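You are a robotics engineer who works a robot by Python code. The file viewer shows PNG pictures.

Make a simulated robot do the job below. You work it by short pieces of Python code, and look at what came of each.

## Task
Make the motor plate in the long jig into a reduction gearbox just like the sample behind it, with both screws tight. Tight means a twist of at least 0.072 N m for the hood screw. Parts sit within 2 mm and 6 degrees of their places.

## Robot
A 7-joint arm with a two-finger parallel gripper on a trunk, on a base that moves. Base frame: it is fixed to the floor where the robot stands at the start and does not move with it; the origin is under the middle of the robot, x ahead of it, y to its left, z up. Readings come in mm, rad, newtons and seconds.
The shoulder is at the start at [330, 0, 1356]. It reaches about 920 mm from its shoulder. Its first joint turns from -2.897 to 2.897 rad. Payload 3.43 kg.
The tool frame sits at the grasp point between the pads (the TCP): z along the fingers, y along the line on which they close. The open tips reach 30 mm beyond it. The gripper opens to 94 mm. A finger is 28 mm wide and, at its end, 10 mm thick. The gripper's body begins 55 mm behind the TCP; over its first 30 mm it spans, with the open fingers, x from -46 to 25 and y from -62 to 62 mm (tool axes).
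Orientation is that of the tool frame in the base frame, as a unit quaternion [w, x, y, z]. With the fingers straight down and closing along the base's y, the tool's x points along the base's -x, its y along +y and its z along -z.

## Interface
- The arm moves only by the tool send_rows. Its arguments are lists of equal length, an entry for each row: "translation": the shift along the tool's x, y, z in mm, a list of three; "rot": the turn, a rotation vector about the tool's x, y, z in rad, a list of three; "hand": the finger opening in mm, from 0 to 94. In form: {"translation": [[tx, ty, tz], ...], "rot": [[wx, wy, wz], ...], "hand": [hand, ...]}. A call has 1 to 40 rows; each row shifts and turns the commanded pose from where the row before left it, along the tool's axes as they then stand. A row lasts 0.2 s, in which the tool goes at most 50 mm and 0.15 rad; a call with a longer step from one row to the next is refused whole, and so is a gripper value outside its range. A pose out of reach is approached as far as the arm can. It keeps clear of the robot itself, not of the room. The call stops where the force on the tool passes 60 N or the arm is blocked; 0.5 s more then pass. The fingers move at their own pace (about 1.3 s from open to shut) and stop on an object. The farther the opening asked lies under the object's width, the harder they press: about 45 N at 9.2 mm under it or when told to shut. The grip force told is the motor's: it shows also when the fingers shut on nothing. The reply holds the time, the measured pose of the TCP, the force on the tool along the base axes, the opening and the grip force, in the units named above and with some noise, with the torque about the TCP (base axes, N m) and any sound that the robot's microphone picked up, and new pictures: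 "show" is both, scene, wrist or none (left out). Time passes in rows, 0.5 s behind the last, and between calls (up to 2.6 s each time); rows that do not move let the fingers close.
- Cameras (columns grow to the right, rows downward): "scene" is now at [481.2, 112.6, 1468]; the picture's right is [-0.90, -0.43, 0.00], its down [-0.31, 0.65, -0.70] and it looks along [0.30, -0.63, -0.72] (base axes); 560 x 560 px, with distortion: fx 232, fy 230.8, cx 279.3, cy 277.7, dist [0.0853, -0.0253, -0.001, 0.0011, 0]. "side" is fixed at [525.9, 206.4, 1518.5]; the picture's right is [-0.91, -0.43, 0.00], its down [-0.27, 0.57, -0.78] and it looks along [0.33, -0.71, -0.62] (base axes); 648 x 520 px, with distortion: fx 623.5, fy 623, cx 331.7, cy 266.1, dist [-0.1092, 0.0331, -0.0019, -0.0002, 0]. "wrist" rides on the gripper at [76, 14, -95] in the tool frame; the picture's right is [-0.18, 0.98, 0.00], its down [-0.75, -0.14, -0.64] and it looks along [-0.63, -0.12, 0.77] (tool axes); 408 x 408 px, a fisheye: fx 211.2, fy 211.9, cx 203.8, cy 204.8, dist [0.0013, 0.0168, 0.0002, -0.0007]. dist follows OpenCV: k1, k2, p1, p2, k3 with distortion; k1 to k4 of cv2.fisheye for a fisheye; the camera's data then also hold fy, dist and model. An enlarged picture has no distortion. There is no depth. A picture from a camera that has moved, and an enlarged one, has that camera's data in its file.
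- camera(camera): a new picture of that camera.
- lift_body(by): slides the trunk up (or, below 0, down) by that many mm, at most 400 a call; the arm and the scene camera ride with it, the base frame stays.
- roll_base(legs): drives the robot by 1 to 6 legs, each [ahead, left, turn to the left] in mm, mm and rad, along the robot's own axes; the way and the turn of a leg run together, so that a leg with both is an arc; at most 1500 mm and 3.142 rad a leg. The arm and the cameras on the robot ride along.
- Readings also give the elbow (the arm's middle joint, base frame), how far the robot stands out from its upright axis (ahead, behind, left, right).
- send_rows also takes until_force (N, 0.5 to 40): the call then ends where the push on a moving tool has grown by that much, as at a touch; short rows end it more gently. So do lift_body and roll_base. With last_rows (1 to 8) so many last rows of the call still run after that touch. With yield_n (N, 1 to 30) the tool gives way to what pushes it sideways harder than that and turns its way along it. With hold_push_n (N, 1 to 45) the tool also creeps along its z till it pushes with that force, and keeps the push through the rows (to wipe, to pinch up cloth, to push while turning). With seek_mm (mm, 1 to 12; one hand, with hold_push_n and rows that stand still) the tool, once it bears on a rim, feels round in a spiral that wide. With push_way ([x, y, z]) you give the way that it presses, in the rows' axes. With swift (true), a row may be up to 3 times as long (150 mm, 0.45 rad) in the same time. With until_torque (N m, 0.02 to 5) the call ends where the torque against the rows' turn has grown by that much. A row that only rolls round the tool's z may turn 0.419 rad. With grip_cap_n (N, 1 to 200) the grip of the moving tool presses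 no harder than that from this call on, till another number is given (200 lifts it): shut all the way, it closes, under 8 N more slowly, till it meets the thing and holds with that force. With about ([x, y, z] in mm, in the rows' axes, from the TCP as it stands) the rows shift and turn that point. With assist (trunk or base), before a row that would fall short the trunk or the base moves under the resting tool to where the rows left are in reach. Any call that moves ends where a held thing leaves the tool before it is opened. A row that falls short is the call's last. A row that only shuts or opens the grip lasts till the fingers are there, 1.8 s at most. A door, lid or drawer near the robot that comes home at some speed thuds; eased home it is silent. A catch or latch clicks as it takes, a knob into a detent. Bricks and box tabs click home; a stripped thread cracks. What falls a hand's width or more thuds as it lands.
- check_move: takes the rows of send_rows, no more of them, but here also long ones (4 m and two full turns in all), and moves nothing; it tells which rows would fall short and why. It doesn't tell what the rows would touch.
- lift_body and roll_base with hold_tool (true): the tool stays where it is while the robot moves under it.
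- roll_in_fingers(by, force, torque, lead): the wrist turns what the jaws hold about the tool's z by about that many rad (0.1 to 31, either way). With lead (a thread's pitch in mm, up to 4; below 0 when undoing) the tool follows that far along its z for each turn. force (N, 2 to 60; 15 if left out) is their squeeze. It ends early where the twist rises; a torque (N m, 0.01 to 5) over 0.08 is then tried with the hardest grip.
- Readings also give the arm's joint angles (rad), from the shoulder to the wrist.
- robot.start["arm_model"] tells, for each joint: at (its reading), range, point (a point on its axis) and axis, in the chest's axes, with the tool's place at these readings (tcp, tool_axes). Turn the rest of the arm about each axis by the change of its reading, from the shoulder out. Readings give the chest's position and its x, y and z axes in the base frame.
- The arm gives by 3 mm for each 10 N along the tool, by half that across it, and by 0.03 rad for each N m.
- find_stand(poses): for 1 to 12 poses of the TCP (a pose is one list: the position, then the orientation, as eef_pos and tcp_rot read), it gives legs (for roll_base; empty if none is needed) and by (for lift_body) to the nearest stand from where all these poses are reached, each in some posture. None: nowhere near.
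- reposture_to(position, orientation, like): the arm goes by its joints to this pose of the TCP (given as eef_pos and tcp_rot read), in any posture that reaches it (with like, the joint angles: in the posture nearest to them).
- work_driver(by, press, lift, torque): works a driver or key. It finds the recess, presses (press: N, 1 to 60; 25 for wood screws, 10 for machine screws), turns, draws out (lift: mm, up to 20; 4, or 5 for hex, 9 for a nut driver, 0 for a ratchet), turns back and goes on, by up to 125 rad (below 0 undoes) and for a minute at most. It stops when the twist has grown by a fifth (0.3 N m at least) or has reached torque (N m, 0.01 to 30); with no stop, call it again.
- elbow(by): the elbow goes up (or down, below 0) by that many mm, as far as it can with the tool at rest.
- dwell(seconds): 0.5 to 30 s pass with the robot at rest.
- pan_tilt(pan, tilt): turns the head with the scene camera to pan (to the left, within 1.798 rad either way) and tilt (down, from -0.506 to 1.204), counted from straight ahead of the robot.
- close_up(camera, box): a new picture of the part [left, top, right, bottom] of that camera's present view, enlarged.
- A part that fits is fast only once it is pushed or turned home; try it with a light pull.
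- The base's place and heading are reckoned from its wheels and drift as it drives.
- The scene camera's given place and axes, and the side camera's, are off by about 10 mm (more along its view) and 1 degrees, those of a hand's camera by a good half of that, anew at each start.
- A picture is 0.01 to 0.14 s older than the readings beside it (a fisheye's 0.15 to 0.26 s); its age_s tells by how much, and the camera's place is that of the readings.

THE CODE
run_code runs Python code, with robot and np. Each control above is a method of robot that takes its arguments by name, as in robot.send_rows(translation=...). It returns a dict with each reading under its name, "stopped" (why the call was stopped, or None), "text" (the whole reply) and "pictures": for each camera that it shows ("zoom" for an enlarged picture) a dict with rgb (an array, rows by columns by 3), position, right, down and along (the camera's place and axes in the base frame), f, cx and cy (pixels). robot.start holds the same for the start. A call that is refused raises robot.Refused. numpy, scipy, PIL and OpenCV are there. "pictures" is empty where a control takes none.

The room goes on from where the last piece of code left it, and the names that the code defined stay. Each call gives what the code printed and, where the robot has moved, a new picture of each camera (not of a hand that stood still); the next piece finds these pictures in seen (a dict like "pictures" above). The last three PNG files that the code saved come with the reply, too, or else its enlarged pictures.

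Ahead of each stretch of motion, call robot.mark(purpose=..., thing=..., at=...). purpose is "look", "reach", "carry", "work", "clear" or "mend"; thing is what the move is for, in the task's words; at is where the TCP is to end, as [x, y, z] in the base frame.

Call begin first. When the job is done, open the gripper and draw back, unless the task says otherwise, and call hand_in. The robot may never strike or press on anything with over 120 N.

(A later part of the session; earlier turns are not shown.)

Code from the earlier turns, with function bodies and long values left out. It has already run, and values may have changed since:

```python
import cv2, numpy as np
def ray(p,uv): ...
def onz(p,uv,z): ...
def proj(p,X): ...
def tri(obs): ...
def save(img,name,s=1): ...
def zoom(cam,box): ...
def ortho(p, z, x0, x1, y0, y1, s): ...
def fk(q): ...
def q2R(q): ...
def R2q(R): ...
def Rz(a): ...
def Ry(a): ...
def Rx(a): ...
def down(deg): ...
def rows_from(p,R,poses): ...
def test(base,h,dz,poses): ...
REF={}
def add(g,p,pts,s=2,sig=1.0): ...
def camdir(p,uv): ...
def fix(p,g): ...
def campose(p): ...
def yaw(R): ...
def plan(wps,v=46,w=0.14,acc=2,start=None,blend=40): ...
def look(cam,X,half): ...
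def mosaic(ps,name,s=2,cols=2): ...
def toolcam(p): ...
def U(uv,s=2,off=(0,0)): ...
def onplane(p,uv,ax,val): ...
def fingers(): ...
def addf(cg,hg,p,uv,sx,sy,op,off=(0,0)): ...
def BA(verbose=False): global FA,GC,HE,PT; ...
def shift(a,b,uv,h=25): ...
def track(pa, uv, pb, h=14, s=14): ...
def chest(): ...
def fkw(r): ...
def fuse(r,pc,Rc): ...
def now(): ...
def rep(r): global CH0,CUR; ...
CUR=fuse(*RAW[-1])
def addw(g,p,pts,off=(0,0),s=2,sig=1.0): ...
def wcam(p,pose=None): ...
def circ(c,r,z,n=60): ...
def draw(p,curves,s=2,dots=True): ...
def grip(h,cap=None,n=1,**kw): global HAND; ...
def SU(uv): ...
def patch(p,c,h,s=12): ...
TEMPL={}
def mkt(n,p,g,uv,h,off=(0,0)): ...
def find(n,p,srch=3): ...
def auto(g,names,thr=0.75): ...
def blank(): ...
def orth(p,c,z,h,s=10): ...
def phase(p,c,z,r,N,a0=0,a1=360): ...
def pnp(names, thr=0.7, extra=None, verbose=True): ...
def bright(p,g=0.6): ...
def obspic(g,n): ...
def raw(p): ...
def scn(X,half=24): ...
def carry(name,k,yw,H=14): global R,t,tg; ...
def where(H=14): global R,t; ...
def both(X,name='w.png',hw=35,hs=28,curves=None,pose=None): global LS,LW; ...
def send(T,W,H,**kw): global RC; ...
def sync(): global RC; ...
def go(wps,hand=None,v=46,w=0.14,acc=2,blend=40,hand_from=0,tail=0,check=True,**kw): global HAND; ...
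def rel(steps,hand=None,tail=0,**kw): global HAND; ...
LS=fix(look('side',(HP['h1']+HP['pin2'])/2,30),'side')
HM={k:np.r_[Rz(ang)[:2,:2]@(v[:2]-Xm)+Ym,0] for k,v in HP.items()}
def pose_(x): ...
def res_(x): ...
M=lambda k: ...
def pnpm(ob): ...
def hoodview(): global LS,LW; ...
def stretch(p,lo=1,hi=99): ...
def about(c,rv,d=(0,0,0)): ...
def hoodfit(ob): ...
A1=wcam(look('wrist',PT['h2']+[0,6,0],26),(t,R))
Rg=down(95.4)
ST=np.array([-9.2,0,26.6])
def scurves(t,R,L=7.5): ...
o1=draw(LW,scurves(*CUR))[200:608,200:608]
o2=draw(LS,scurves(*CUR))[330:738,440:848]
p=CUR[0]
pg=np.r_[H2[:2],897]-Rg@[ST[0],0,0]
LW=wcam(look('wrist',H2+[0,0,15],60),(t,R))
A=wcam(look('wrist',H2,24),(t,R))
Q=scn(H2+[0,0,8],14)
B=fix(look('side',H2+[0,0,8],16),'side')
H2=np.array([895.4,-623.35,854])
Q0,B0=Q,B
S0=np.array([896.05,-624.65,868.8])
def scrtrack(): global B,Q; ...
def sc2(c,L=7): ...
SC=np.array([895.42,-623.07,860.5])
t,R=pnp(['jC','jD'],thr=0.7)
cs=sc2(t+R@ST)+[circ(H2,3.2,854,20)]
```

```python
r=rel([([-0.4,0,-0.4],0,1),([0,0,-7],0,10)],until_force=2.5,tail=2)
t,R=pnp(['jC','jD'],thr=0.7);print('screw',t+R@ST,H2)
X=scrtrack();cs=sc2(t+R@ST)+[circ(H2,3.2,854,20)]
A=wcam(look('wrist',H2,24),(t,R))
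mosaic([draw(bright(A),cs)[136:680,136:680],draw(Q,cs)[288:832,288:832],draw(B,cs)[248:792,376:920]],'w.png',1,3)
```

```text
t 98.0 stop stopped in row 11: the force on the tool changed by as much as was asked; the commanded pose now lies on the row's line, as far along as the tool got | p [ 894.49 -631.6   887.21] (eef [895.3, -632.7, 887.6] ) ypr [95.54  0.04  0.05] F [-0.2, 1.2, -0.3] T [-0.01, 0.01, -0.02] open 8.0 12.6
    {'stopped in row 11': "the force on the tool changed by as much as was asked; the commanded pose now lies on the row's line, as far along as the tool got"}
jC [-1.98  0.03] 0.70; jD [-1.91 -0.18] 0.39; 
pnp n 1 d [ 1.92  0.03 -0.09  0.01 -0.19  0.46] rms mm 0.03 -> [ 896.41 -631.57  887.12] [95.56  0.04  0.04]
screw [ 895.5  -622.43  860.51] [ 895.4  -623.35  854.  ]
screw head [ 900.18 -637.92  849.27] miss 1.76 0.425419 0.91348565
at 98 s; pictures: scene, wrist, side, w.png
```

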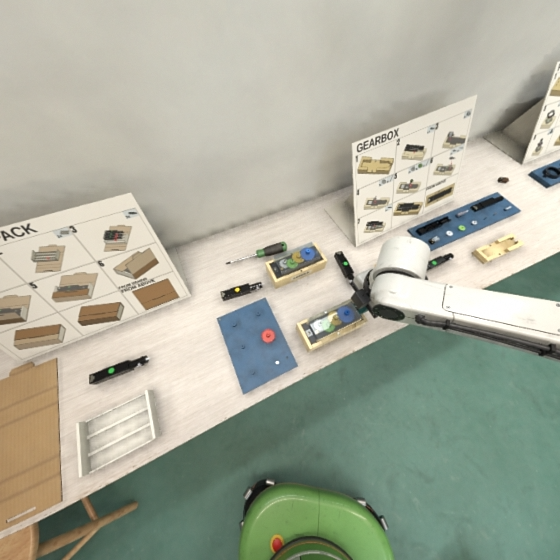

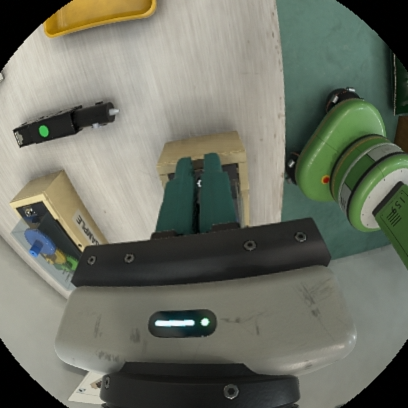

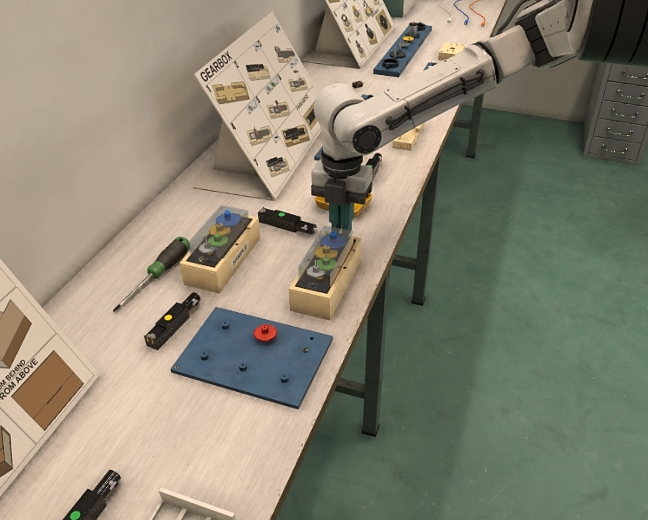

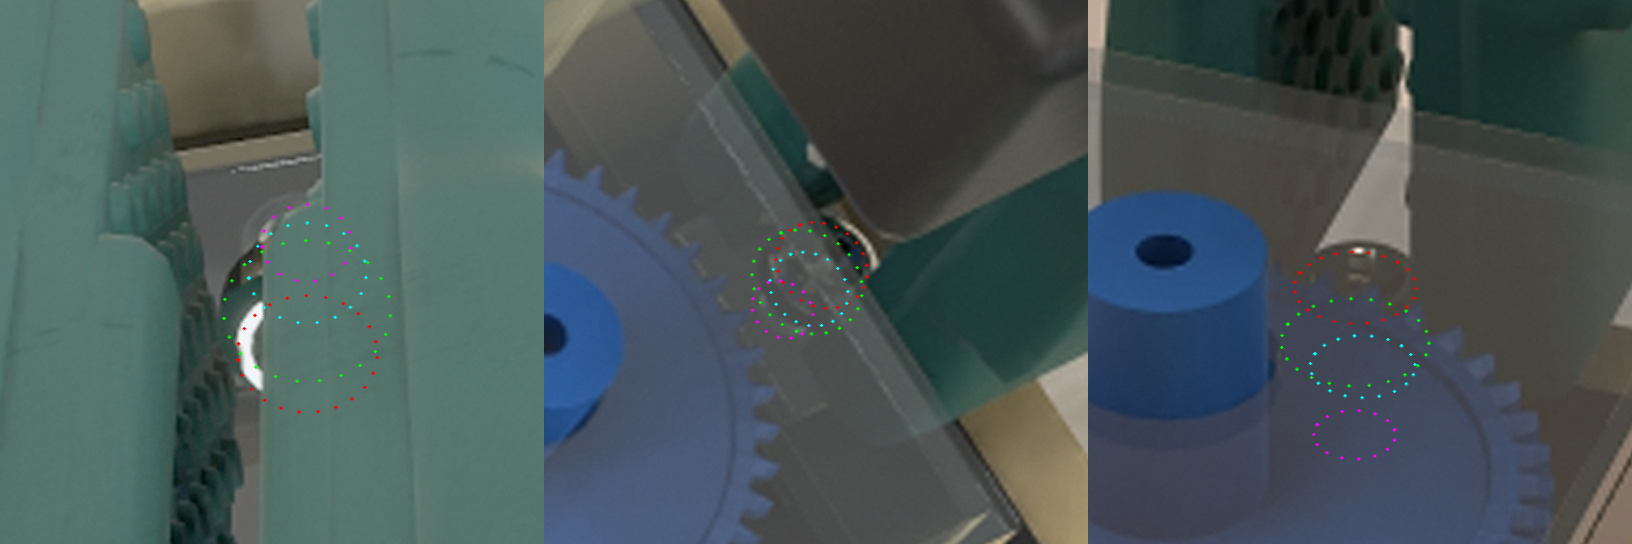

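```python
robot.mark(purpose='clear',thing='first hood screw',at=list(CUR[0]+[0,0,45]))
r=grip(18)
pg=np.r_[PT['scr1'][:2],838]-Rg@[9,0,0]+[-0.8,0.5,0]
robot.mark(purpose='reach',thing='second hood screw',at=list(pg))
p=CUR[0]
r=go([(p+[0,-2,26],None),(p+[0,-3,55],Rg),(pg+[0,-5,100],Rg),(pg+[0,0,11],Rg)],blend=25,tail=2)
c=PT['scr1']
Q=scn(SC,14);B=fix(look('side',SC,16),'side');cs=sc2(np.r_[H2[:2],860.3])
LW=wcam(look('wrist',c,30));A=wcam(look('wrist',PT['h1'],45))
mosaic([draw(LW,[circ(c,3.7,811.6,24)]),draw(A,[circ(PT['h1'],3.2,854,24),circ(PT['h1'],2.6,851,24),np.array([PT['jA'],PT['jB']])])],'w.png',1)
mosaic([draw(Q,cs)[288:832,288:832],draw(B,cs)[248:792,376:920]],'a.png',1,3)
```

```text
t 99.1 stop None | p [ 895.17 -632.67  887.25] (eef [896.1, -632.4, 886.7] ) ypr [95.46  0.05  0.08] F [0.4, -0.6, -0.8] T [0.03, 0.0, 0.0] open 18.5 0.0
    {'mean force': [-0.42, 0.36, 0.06]}
t 101.8 stop None | p [ 846.76 -375.97  851.85] (eef [846.7, -376.4, 852.1] ) ypr [95.53 -0.03  0.02] F [0.3, -0.1, -1.3] T [-0.03, 0.02, 0.0] open 18.5 0.1
    {'mean force': [0.02, 0.17, -0.15]}
at 102 s; pictures: scene, wrist, side, w.png, a.png
```

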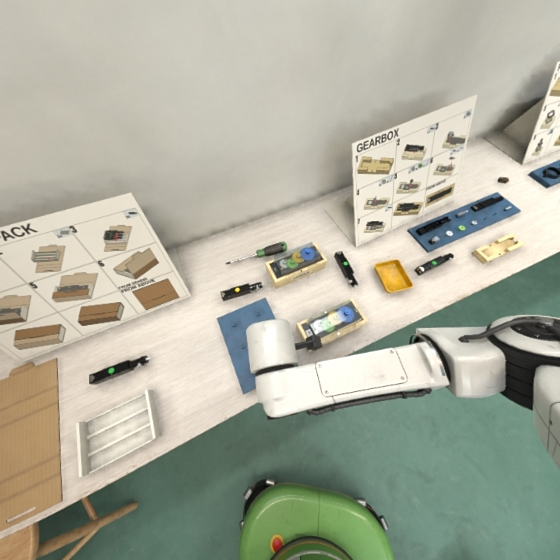

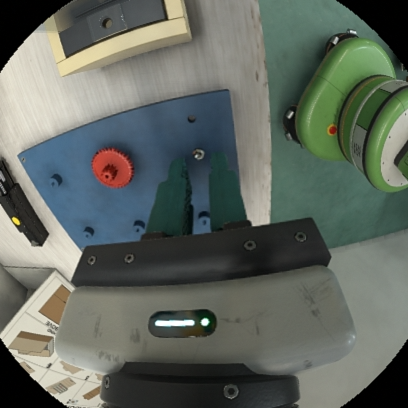

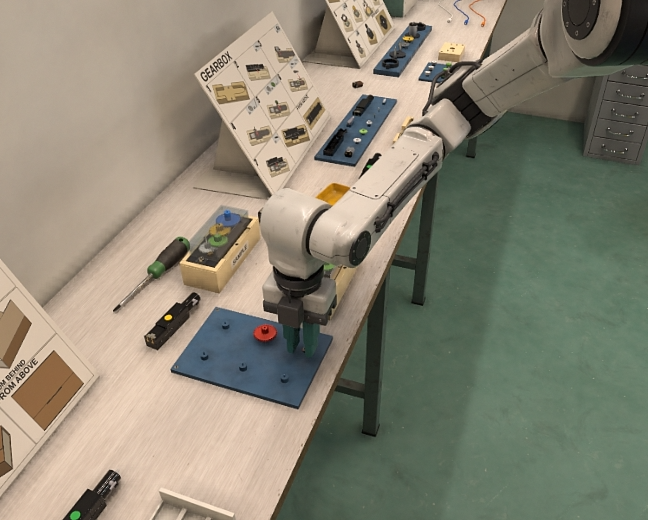

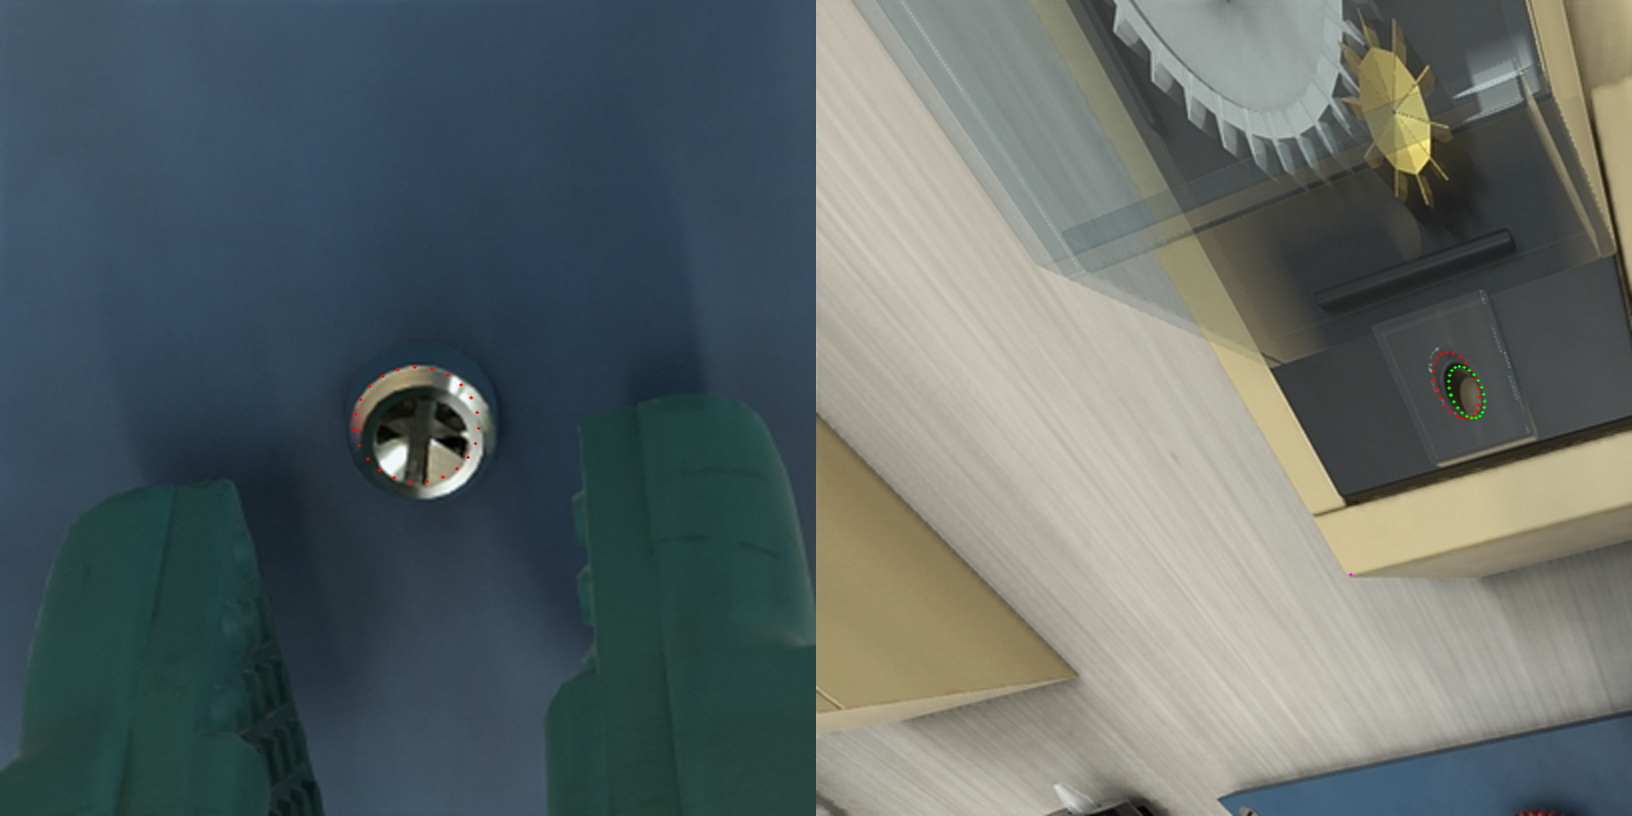

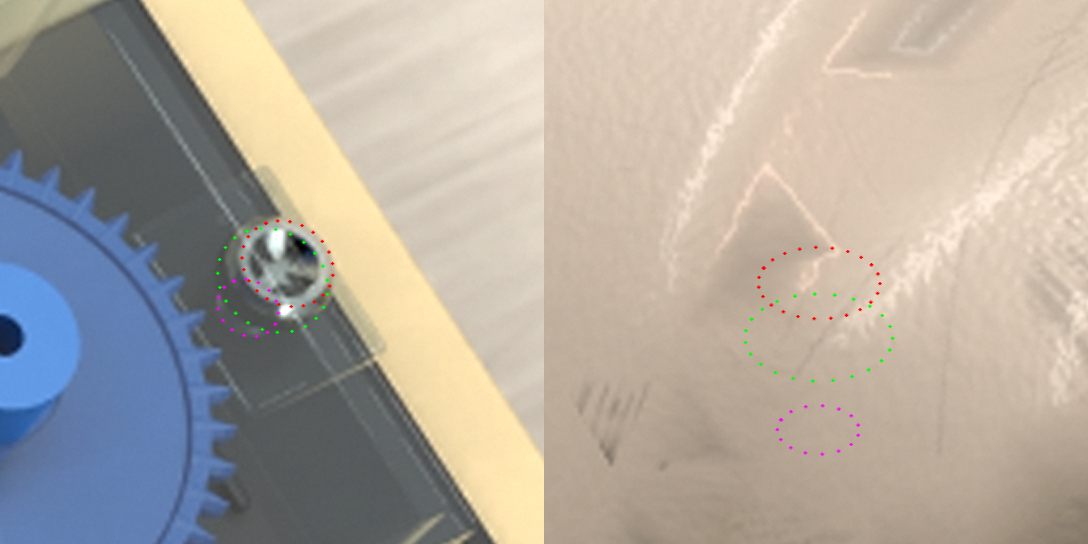

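```python
X=onz(LW,U((424,441)),811.6);print(X,CUR[1].T@(X-CUR[0]))
e=np.r_[X[:2],0]-Rg@[9.3,0,0]-CUR[0];print(e)
r=rel([([e[0],e[1],-11],0,3),([0,0,-5],0,6)],until_force=2.5,tail=2)
LW=wcam(look('wrist',c,24));save(draw(LW,[circ(CUR[0]+CUR[1]@[9,0,26.6],3.7,811.6,24)]),'w.png')
```

```text
[ 847.62 -385.05  811.6 ] [ 9.14 -0.   40.24]
[  -0.01    0.18 -851.85]
t 103.7 stop stopped in row 7: the force on the tool changed by as much as was asked; the commanded pose now lies on the row's line, as far along as the tool got | p [ 846.15 -374.94  837.77] (eef [846.8, -376.0, 837.7] ) ypr [95.47 -0.05  0.06] F [0.0, -0.1, 0.6] T [0.02, -0.02, 0.02] open 18.5 0.1
    {'stopped in row 7': "the force on the tool changed by as much as was asked; the commanded pose now lies on the row's line, as far along as the tool got"}
at 104 s; pictures: scene, wrist, side, w.png
```

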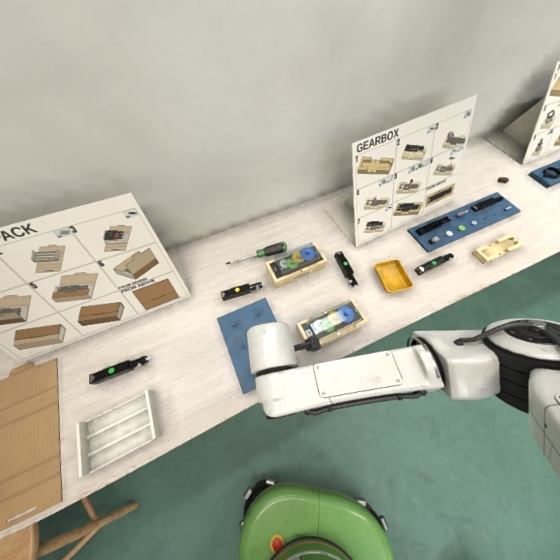

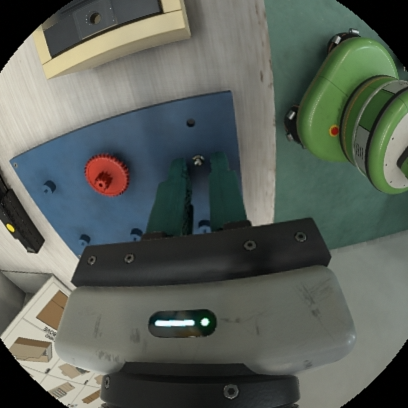

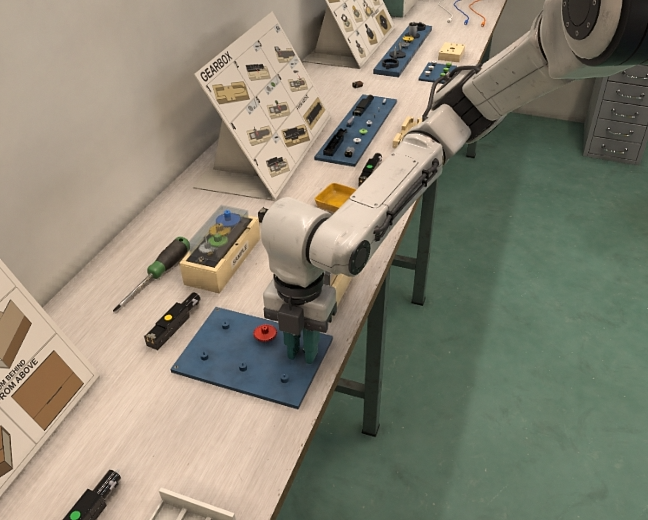

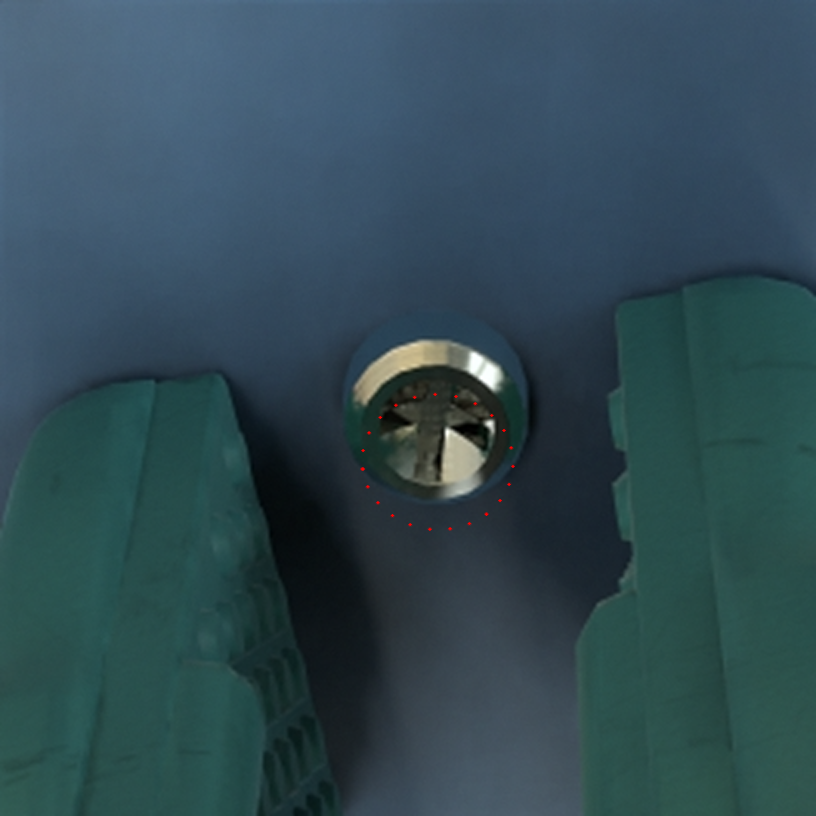

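```python
r=rel([(Rg@[0.9,0,0]+[0,0,0.2],0,1)],hand=[18,0],tail=1,grip_cap_n=15)
assert r['opening']>6
LW=wcam(look('wrist',c,24));o1=draw(LW,[circ(CUR[0]+CUR[1]@[9.5,0,26.6],3.7,811.6,24)])
H1=PT['h1']+[0,-0.5,3]
ST=np.array([9.5,0,26.6]);pg=np.r_[H1[:2],897]-Rg@[ST[0],0,0]
robot.mark(purpose='carry',thing='second hood screw',at=list(pg-[0,0,10]))
p=CUR[0]
r=go([(p+[0,0,14],None),(np.r_[p[:2],900],Rg),(pg+[-4,25,22],Rg),(pg+[-0.8,5,14],Rg)],blend=20,v=36,acc=4,tail=2)
t,R=pnp(['js1','js2'],thr=0.6);print('screw',t+R@ST,H1)
SC=H1+[0,0,10];cs=sc2(t+R@ST)+[circ(H1,3.2,854,20),circ(H1,2.6,851,20)]
Q=scn(SC,14);B=fix(look('side',SC,20),'side');A=wcam(look('wrist',SC,34),(t,R))
mosaic([o1,draw(bright(A),cs),draw(Q,cs)[152:968,152:968],draw(B,cs)[112:928,240:1056]],'w.png',1)
```

```text
t 105.2 stop None | p [ 846.7  -375.93  838.4 ] (eef [846.5, -376.5, 839.1] ) ypr [95.45 -0.31 -0.03] F [0.3, -1.0, 0.9] T [-0.01, 0.0, -0.01] open 8.0 28.9
t 107.5 stop None | p [ 879.64 -469.03  910.99] (eef [880.4, -469.8, 912.5] ) ypr [95.44 -0.33  0.07] F [-0.4, -0.7, 0.5] T [0.01, -0.03, -0.03] open 8.0 29.0
    {'mean force': [0.06, 0.03, -0.21]}
Traceback (most recent call last):
  File "code67", line 10, in <module>
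    t,R=pnp(['js1','js2'],thr=0.6);print('screw',t+R@ST,H1)
        ~~~^^^^^^^^^^^^^^^^^^^^^^^
  File "code25", line 14, in pnp
    s=least_squares(res,np.zeros(6));t,R=pose(s.x)
  File "code25", line 13, in res
    t,R=pose(x);v=(Xs-(t+R@HE[0]))@(R@HE[1]);return np.r_[((v-ds*np.linalg.norm(v,axis=1)[:,None])/0.12).ravel(),x[:3]/[1,1,.5],x[3:]/[1.5,1.5,5]]
                   ~~^^~~~~~~~~~~
ValueError: operands could not be broadcast together with shapes (0,) (3,)
at 108 s; pictures: scene, wrist, side, 815_zoom.png, 820_zoom.png, 822_zoom.png
```

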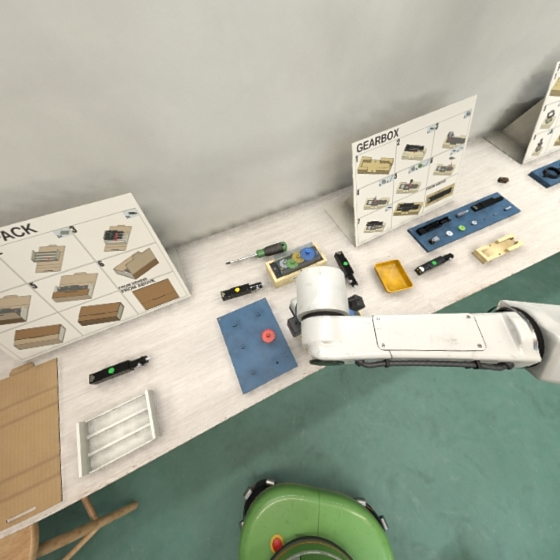

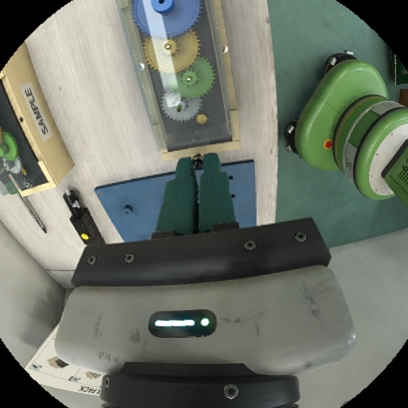

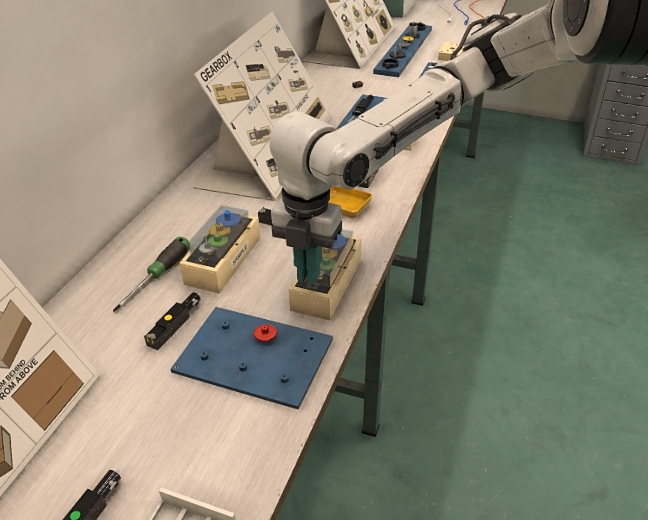

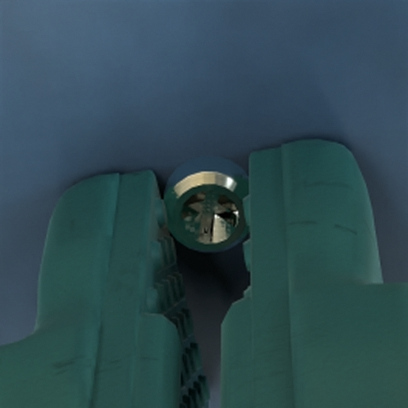

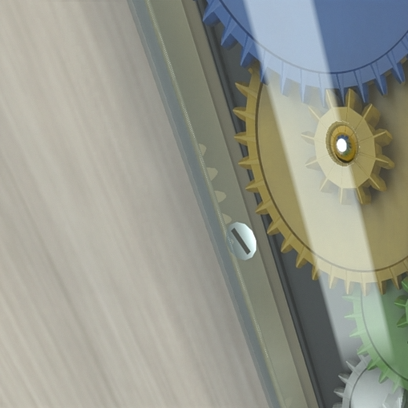

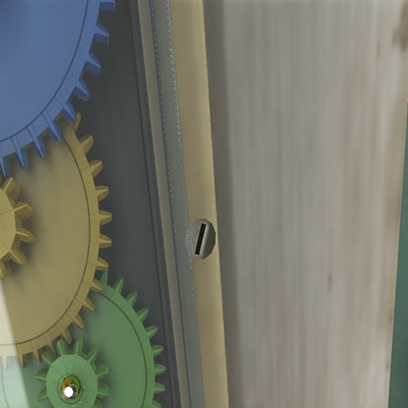

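```python
t,R=CUR
SC=H1+[0,0,10];cs=sc2(t+R@ST)+[circ(H1,3.2,854,20),np.array([PT['jA'],PT['jB']])]
B=fix(look('side',SC,24),'side');A=wcam(look('wrist',SC,42),(t,R))
mosaic([draw(bright(A),cs),draw(B,cs)[112:928,240:1056]],'w.png',1);print(t+R@ST,H1)
```

```text
[ 880.5  -478.34  884.34] [ 881.9  -483.73  853.97]
at 108 s; pictures: w.png
```

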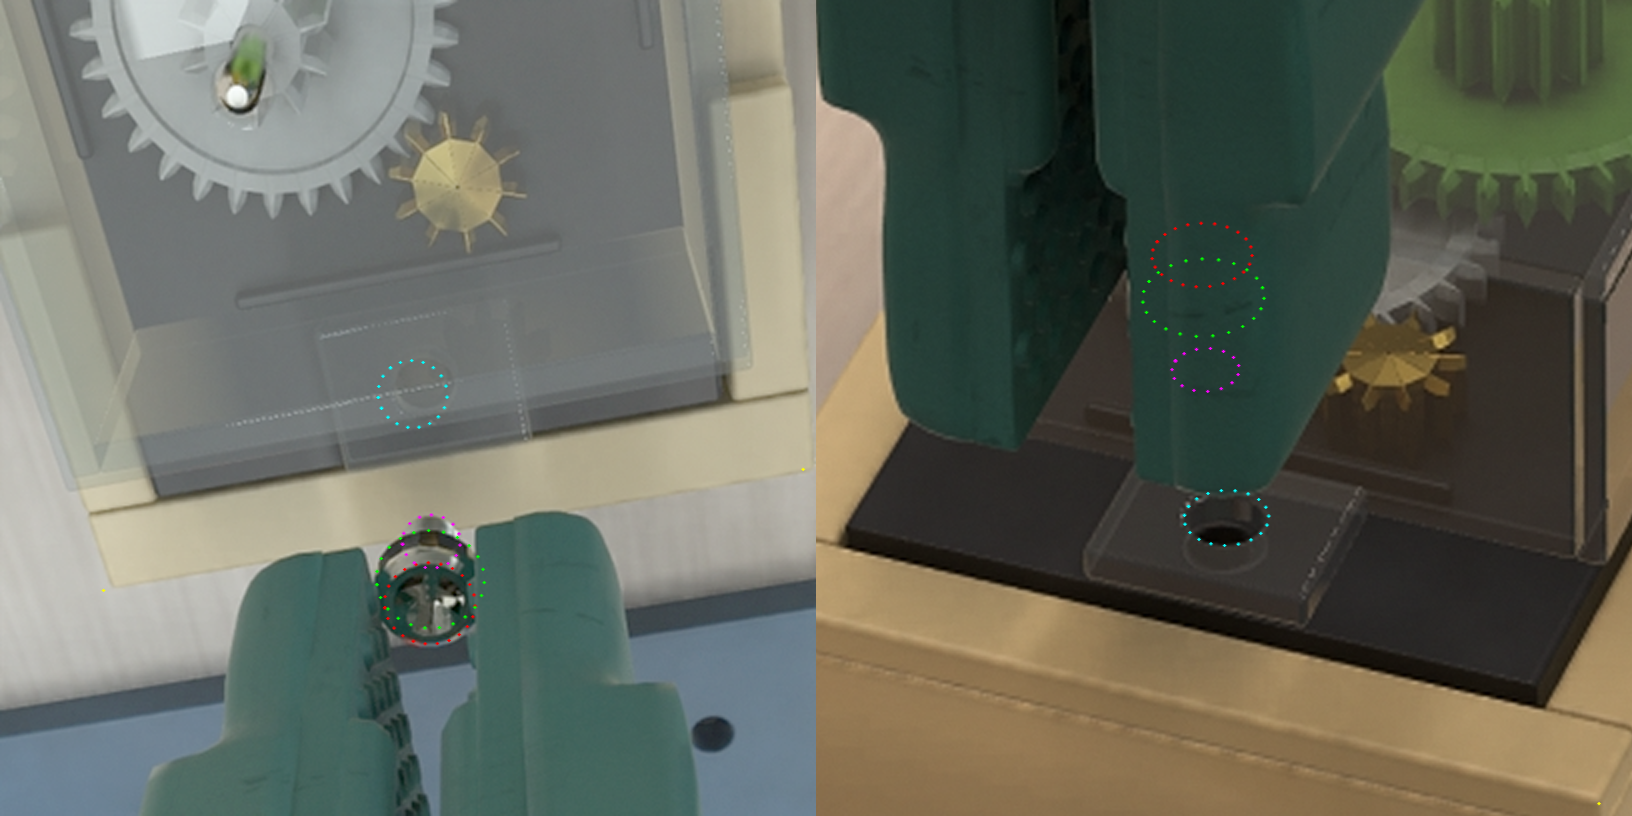

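```python
X=onz(A,U((423,390)),854);e=X-(t+R@(ST+[0,0,11]));print(e)
r=rel([([e[0],e[1]+0.6,-8],0,3),([0,0,-8.5],0,3)],until_force=3,tail=2)
t,R=CUR
cs=sc2(t+R@ST)+[circ(X,3.2,854,20)];print(t+R@ST,X)
A=wcam(look('wrist',H1+[0,0,3],24),(t,R));B=fix(look('side',H1+[0,0,5],18),'side')
mosaic([draw(stretch(A),cs),draw(bright(B),[circ(H1,3.2,854,20)])[112:928,240:1056]],'w.png',1)
```

```text
[  0.39  -5.75 -19.34]
t 109.3 stop None | p [ 881.21 -474.71  894.45] (eef [881.7, -475.6, 893.8] ) ypr [95.43 -0.25  0.03] F [-0.5, 0.4, 0.2] T [-0.02, 0.01, 0.0] open 8.0 28.5
    {'mean force': [0.16, -0.11, 0.47]}
[ 882.08 -484.06  867.81] [ 880.87 -484.02  854.  ]
at 109 s; pictures: scene, wrist, side, w.png
```

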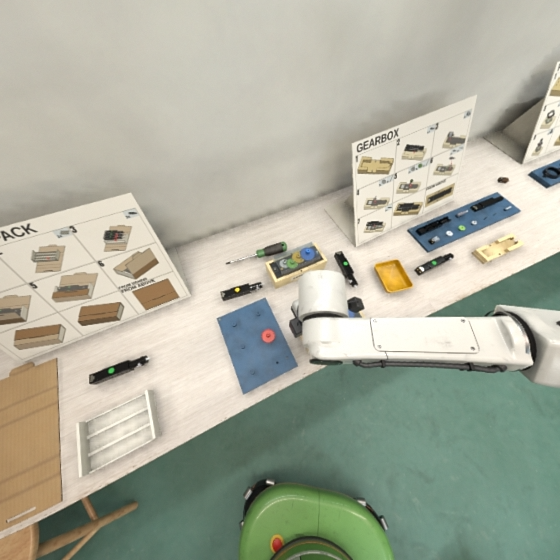

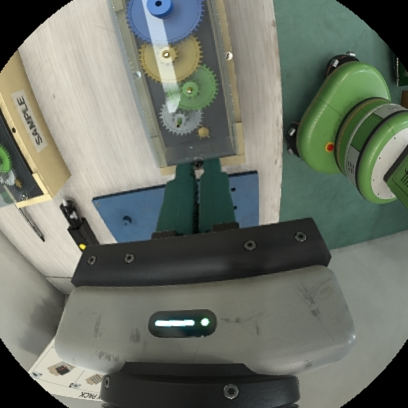

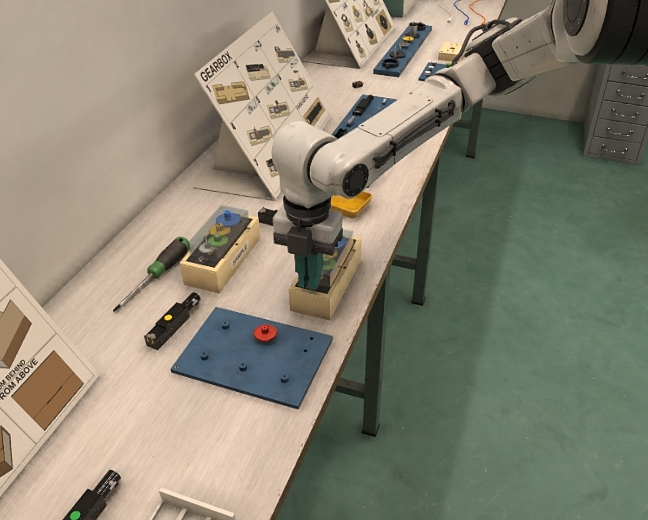

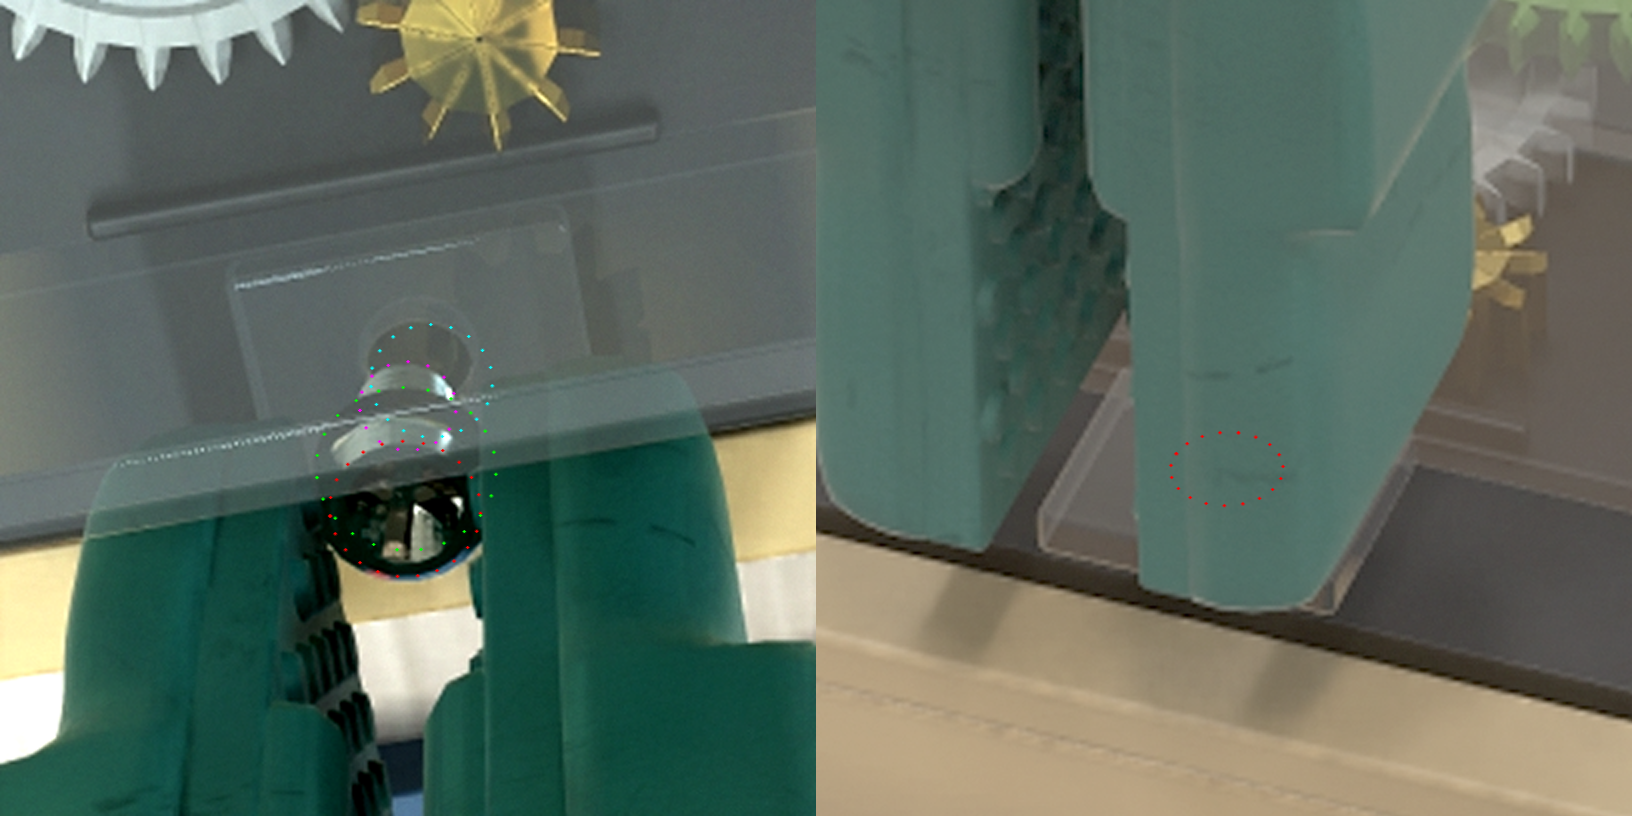

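```python
X=onz(A,U((420,377)),854);e=X-(t+R@(ST+[0,0,11]));print(e)
r=rel([([e[0]*0.8,e[1]*0.5,-1.6],0,2),([0,0,-8],0,11)],until_force=2.5,tail=2)
t,R=CUR
cs=sc2(t+R@ST)+[circ(X,3.2,854,20)];print(t+R@ST,X)
A=wcam(look('wrist',H1+[0,0,3],24),(t,R));B=fix(look('side',H1+[0,0,5],18),'side')
mosaic([draw(stretch(A),cs),draw(bright(B),[circ(H1,3.2,854,20)])[112:928,240:1056]],'w.png',1)
```

```text
[-0.64 -0.29 -2.81]
t 112.4 stop stopped in row 13: the force on the tool changed by as much as was asked; the commanded pose now lies on the row's line, as far along as the tool got | p [ 880.41 -474.66  886.66] (eef [880.5, -475.3, 885.7] ) ypr [95.36 -0.26  0.06] F [-0.6, 0.7, 0.3] T [0.04, 0.0, 0.02] open 8.0 28.1
    {'stopped in row 13': "the force on the tool changed by as much as was asked; the commanded pose now lies on the row's line, as far along as the tool got"}
[ 881.26 -484.    860.02] [ 881.43 -484.3   854.  ]
at 112 s; pictures: scene, wrist, side, w.png
```

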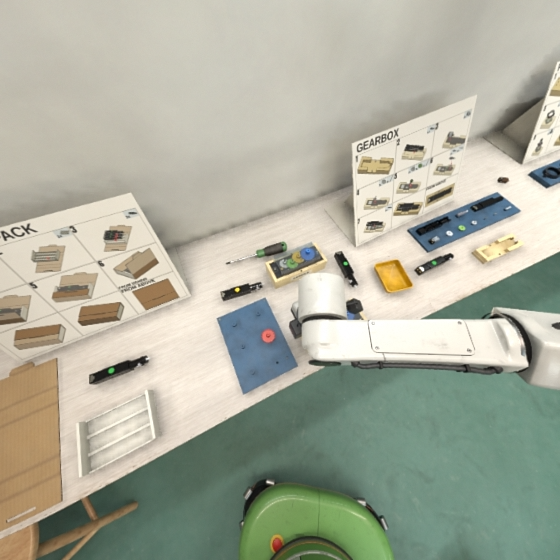

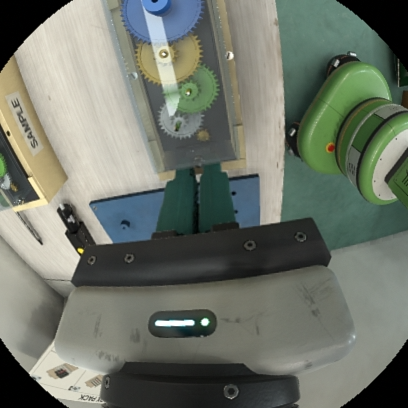

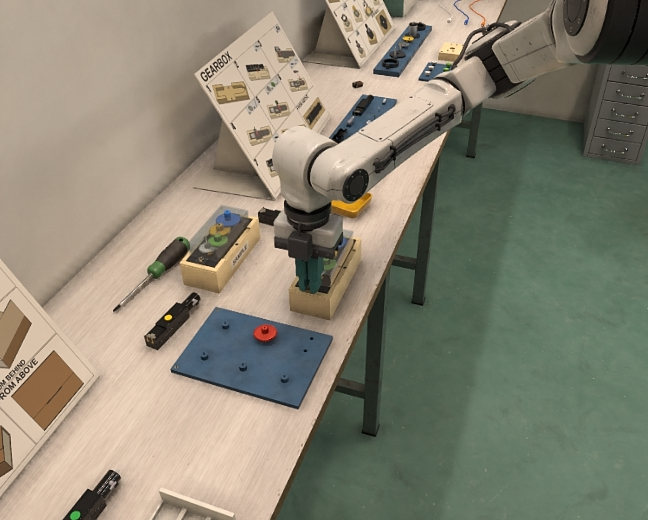

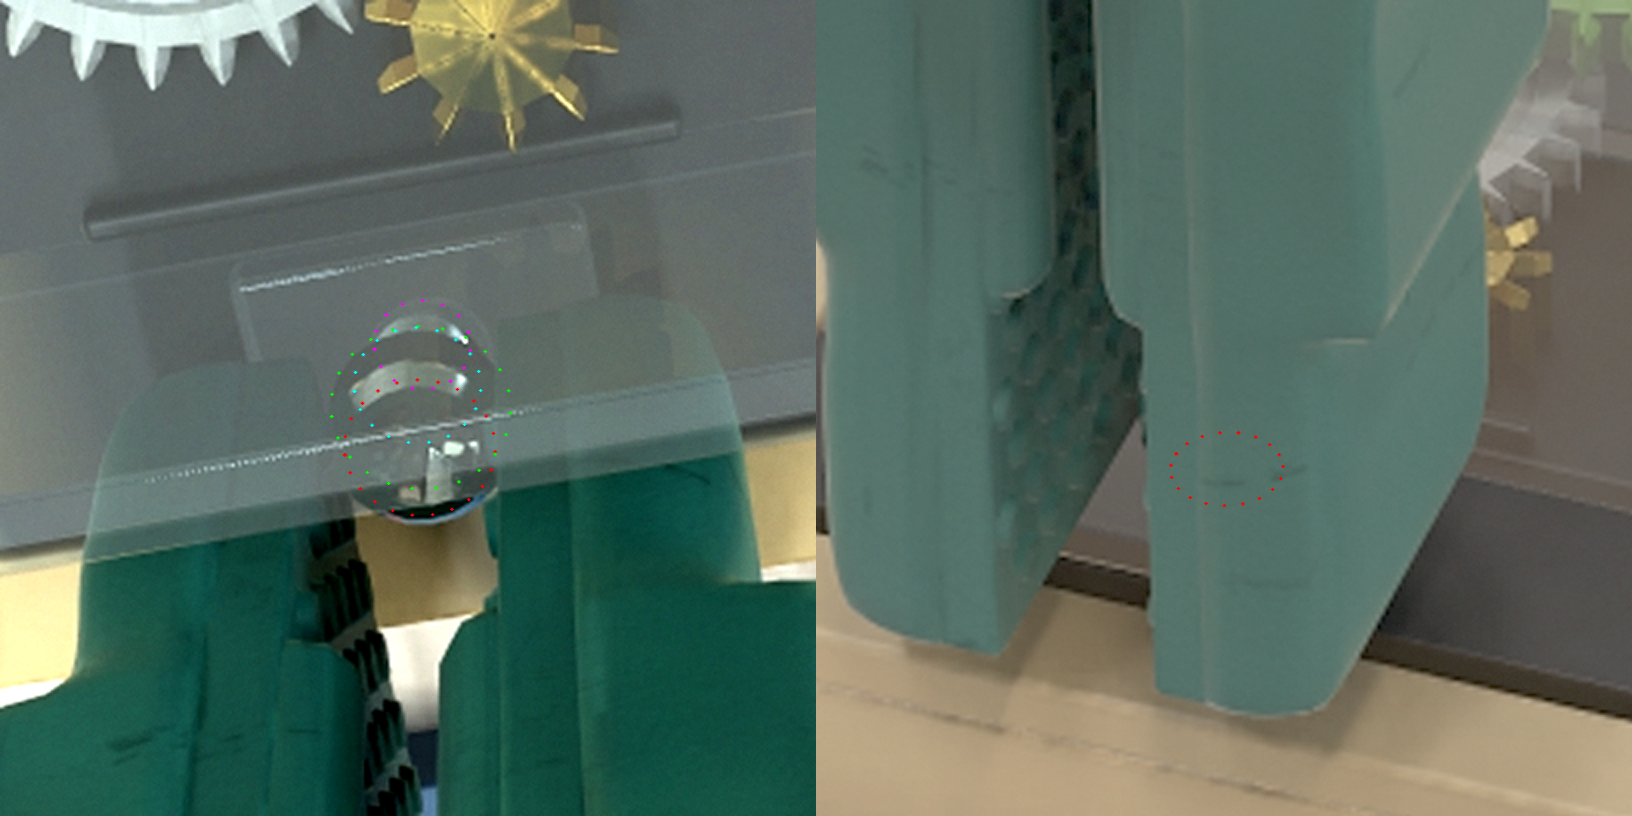

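```python
a=fix(REF['sd'],'side');b=fix(REF['s2_sd'],'s2')
save(a,'a.png',2);save(b['rgb'][120:380],'b.png',3)
```

```text
at 112 s; pictures: a.png, b.png
```

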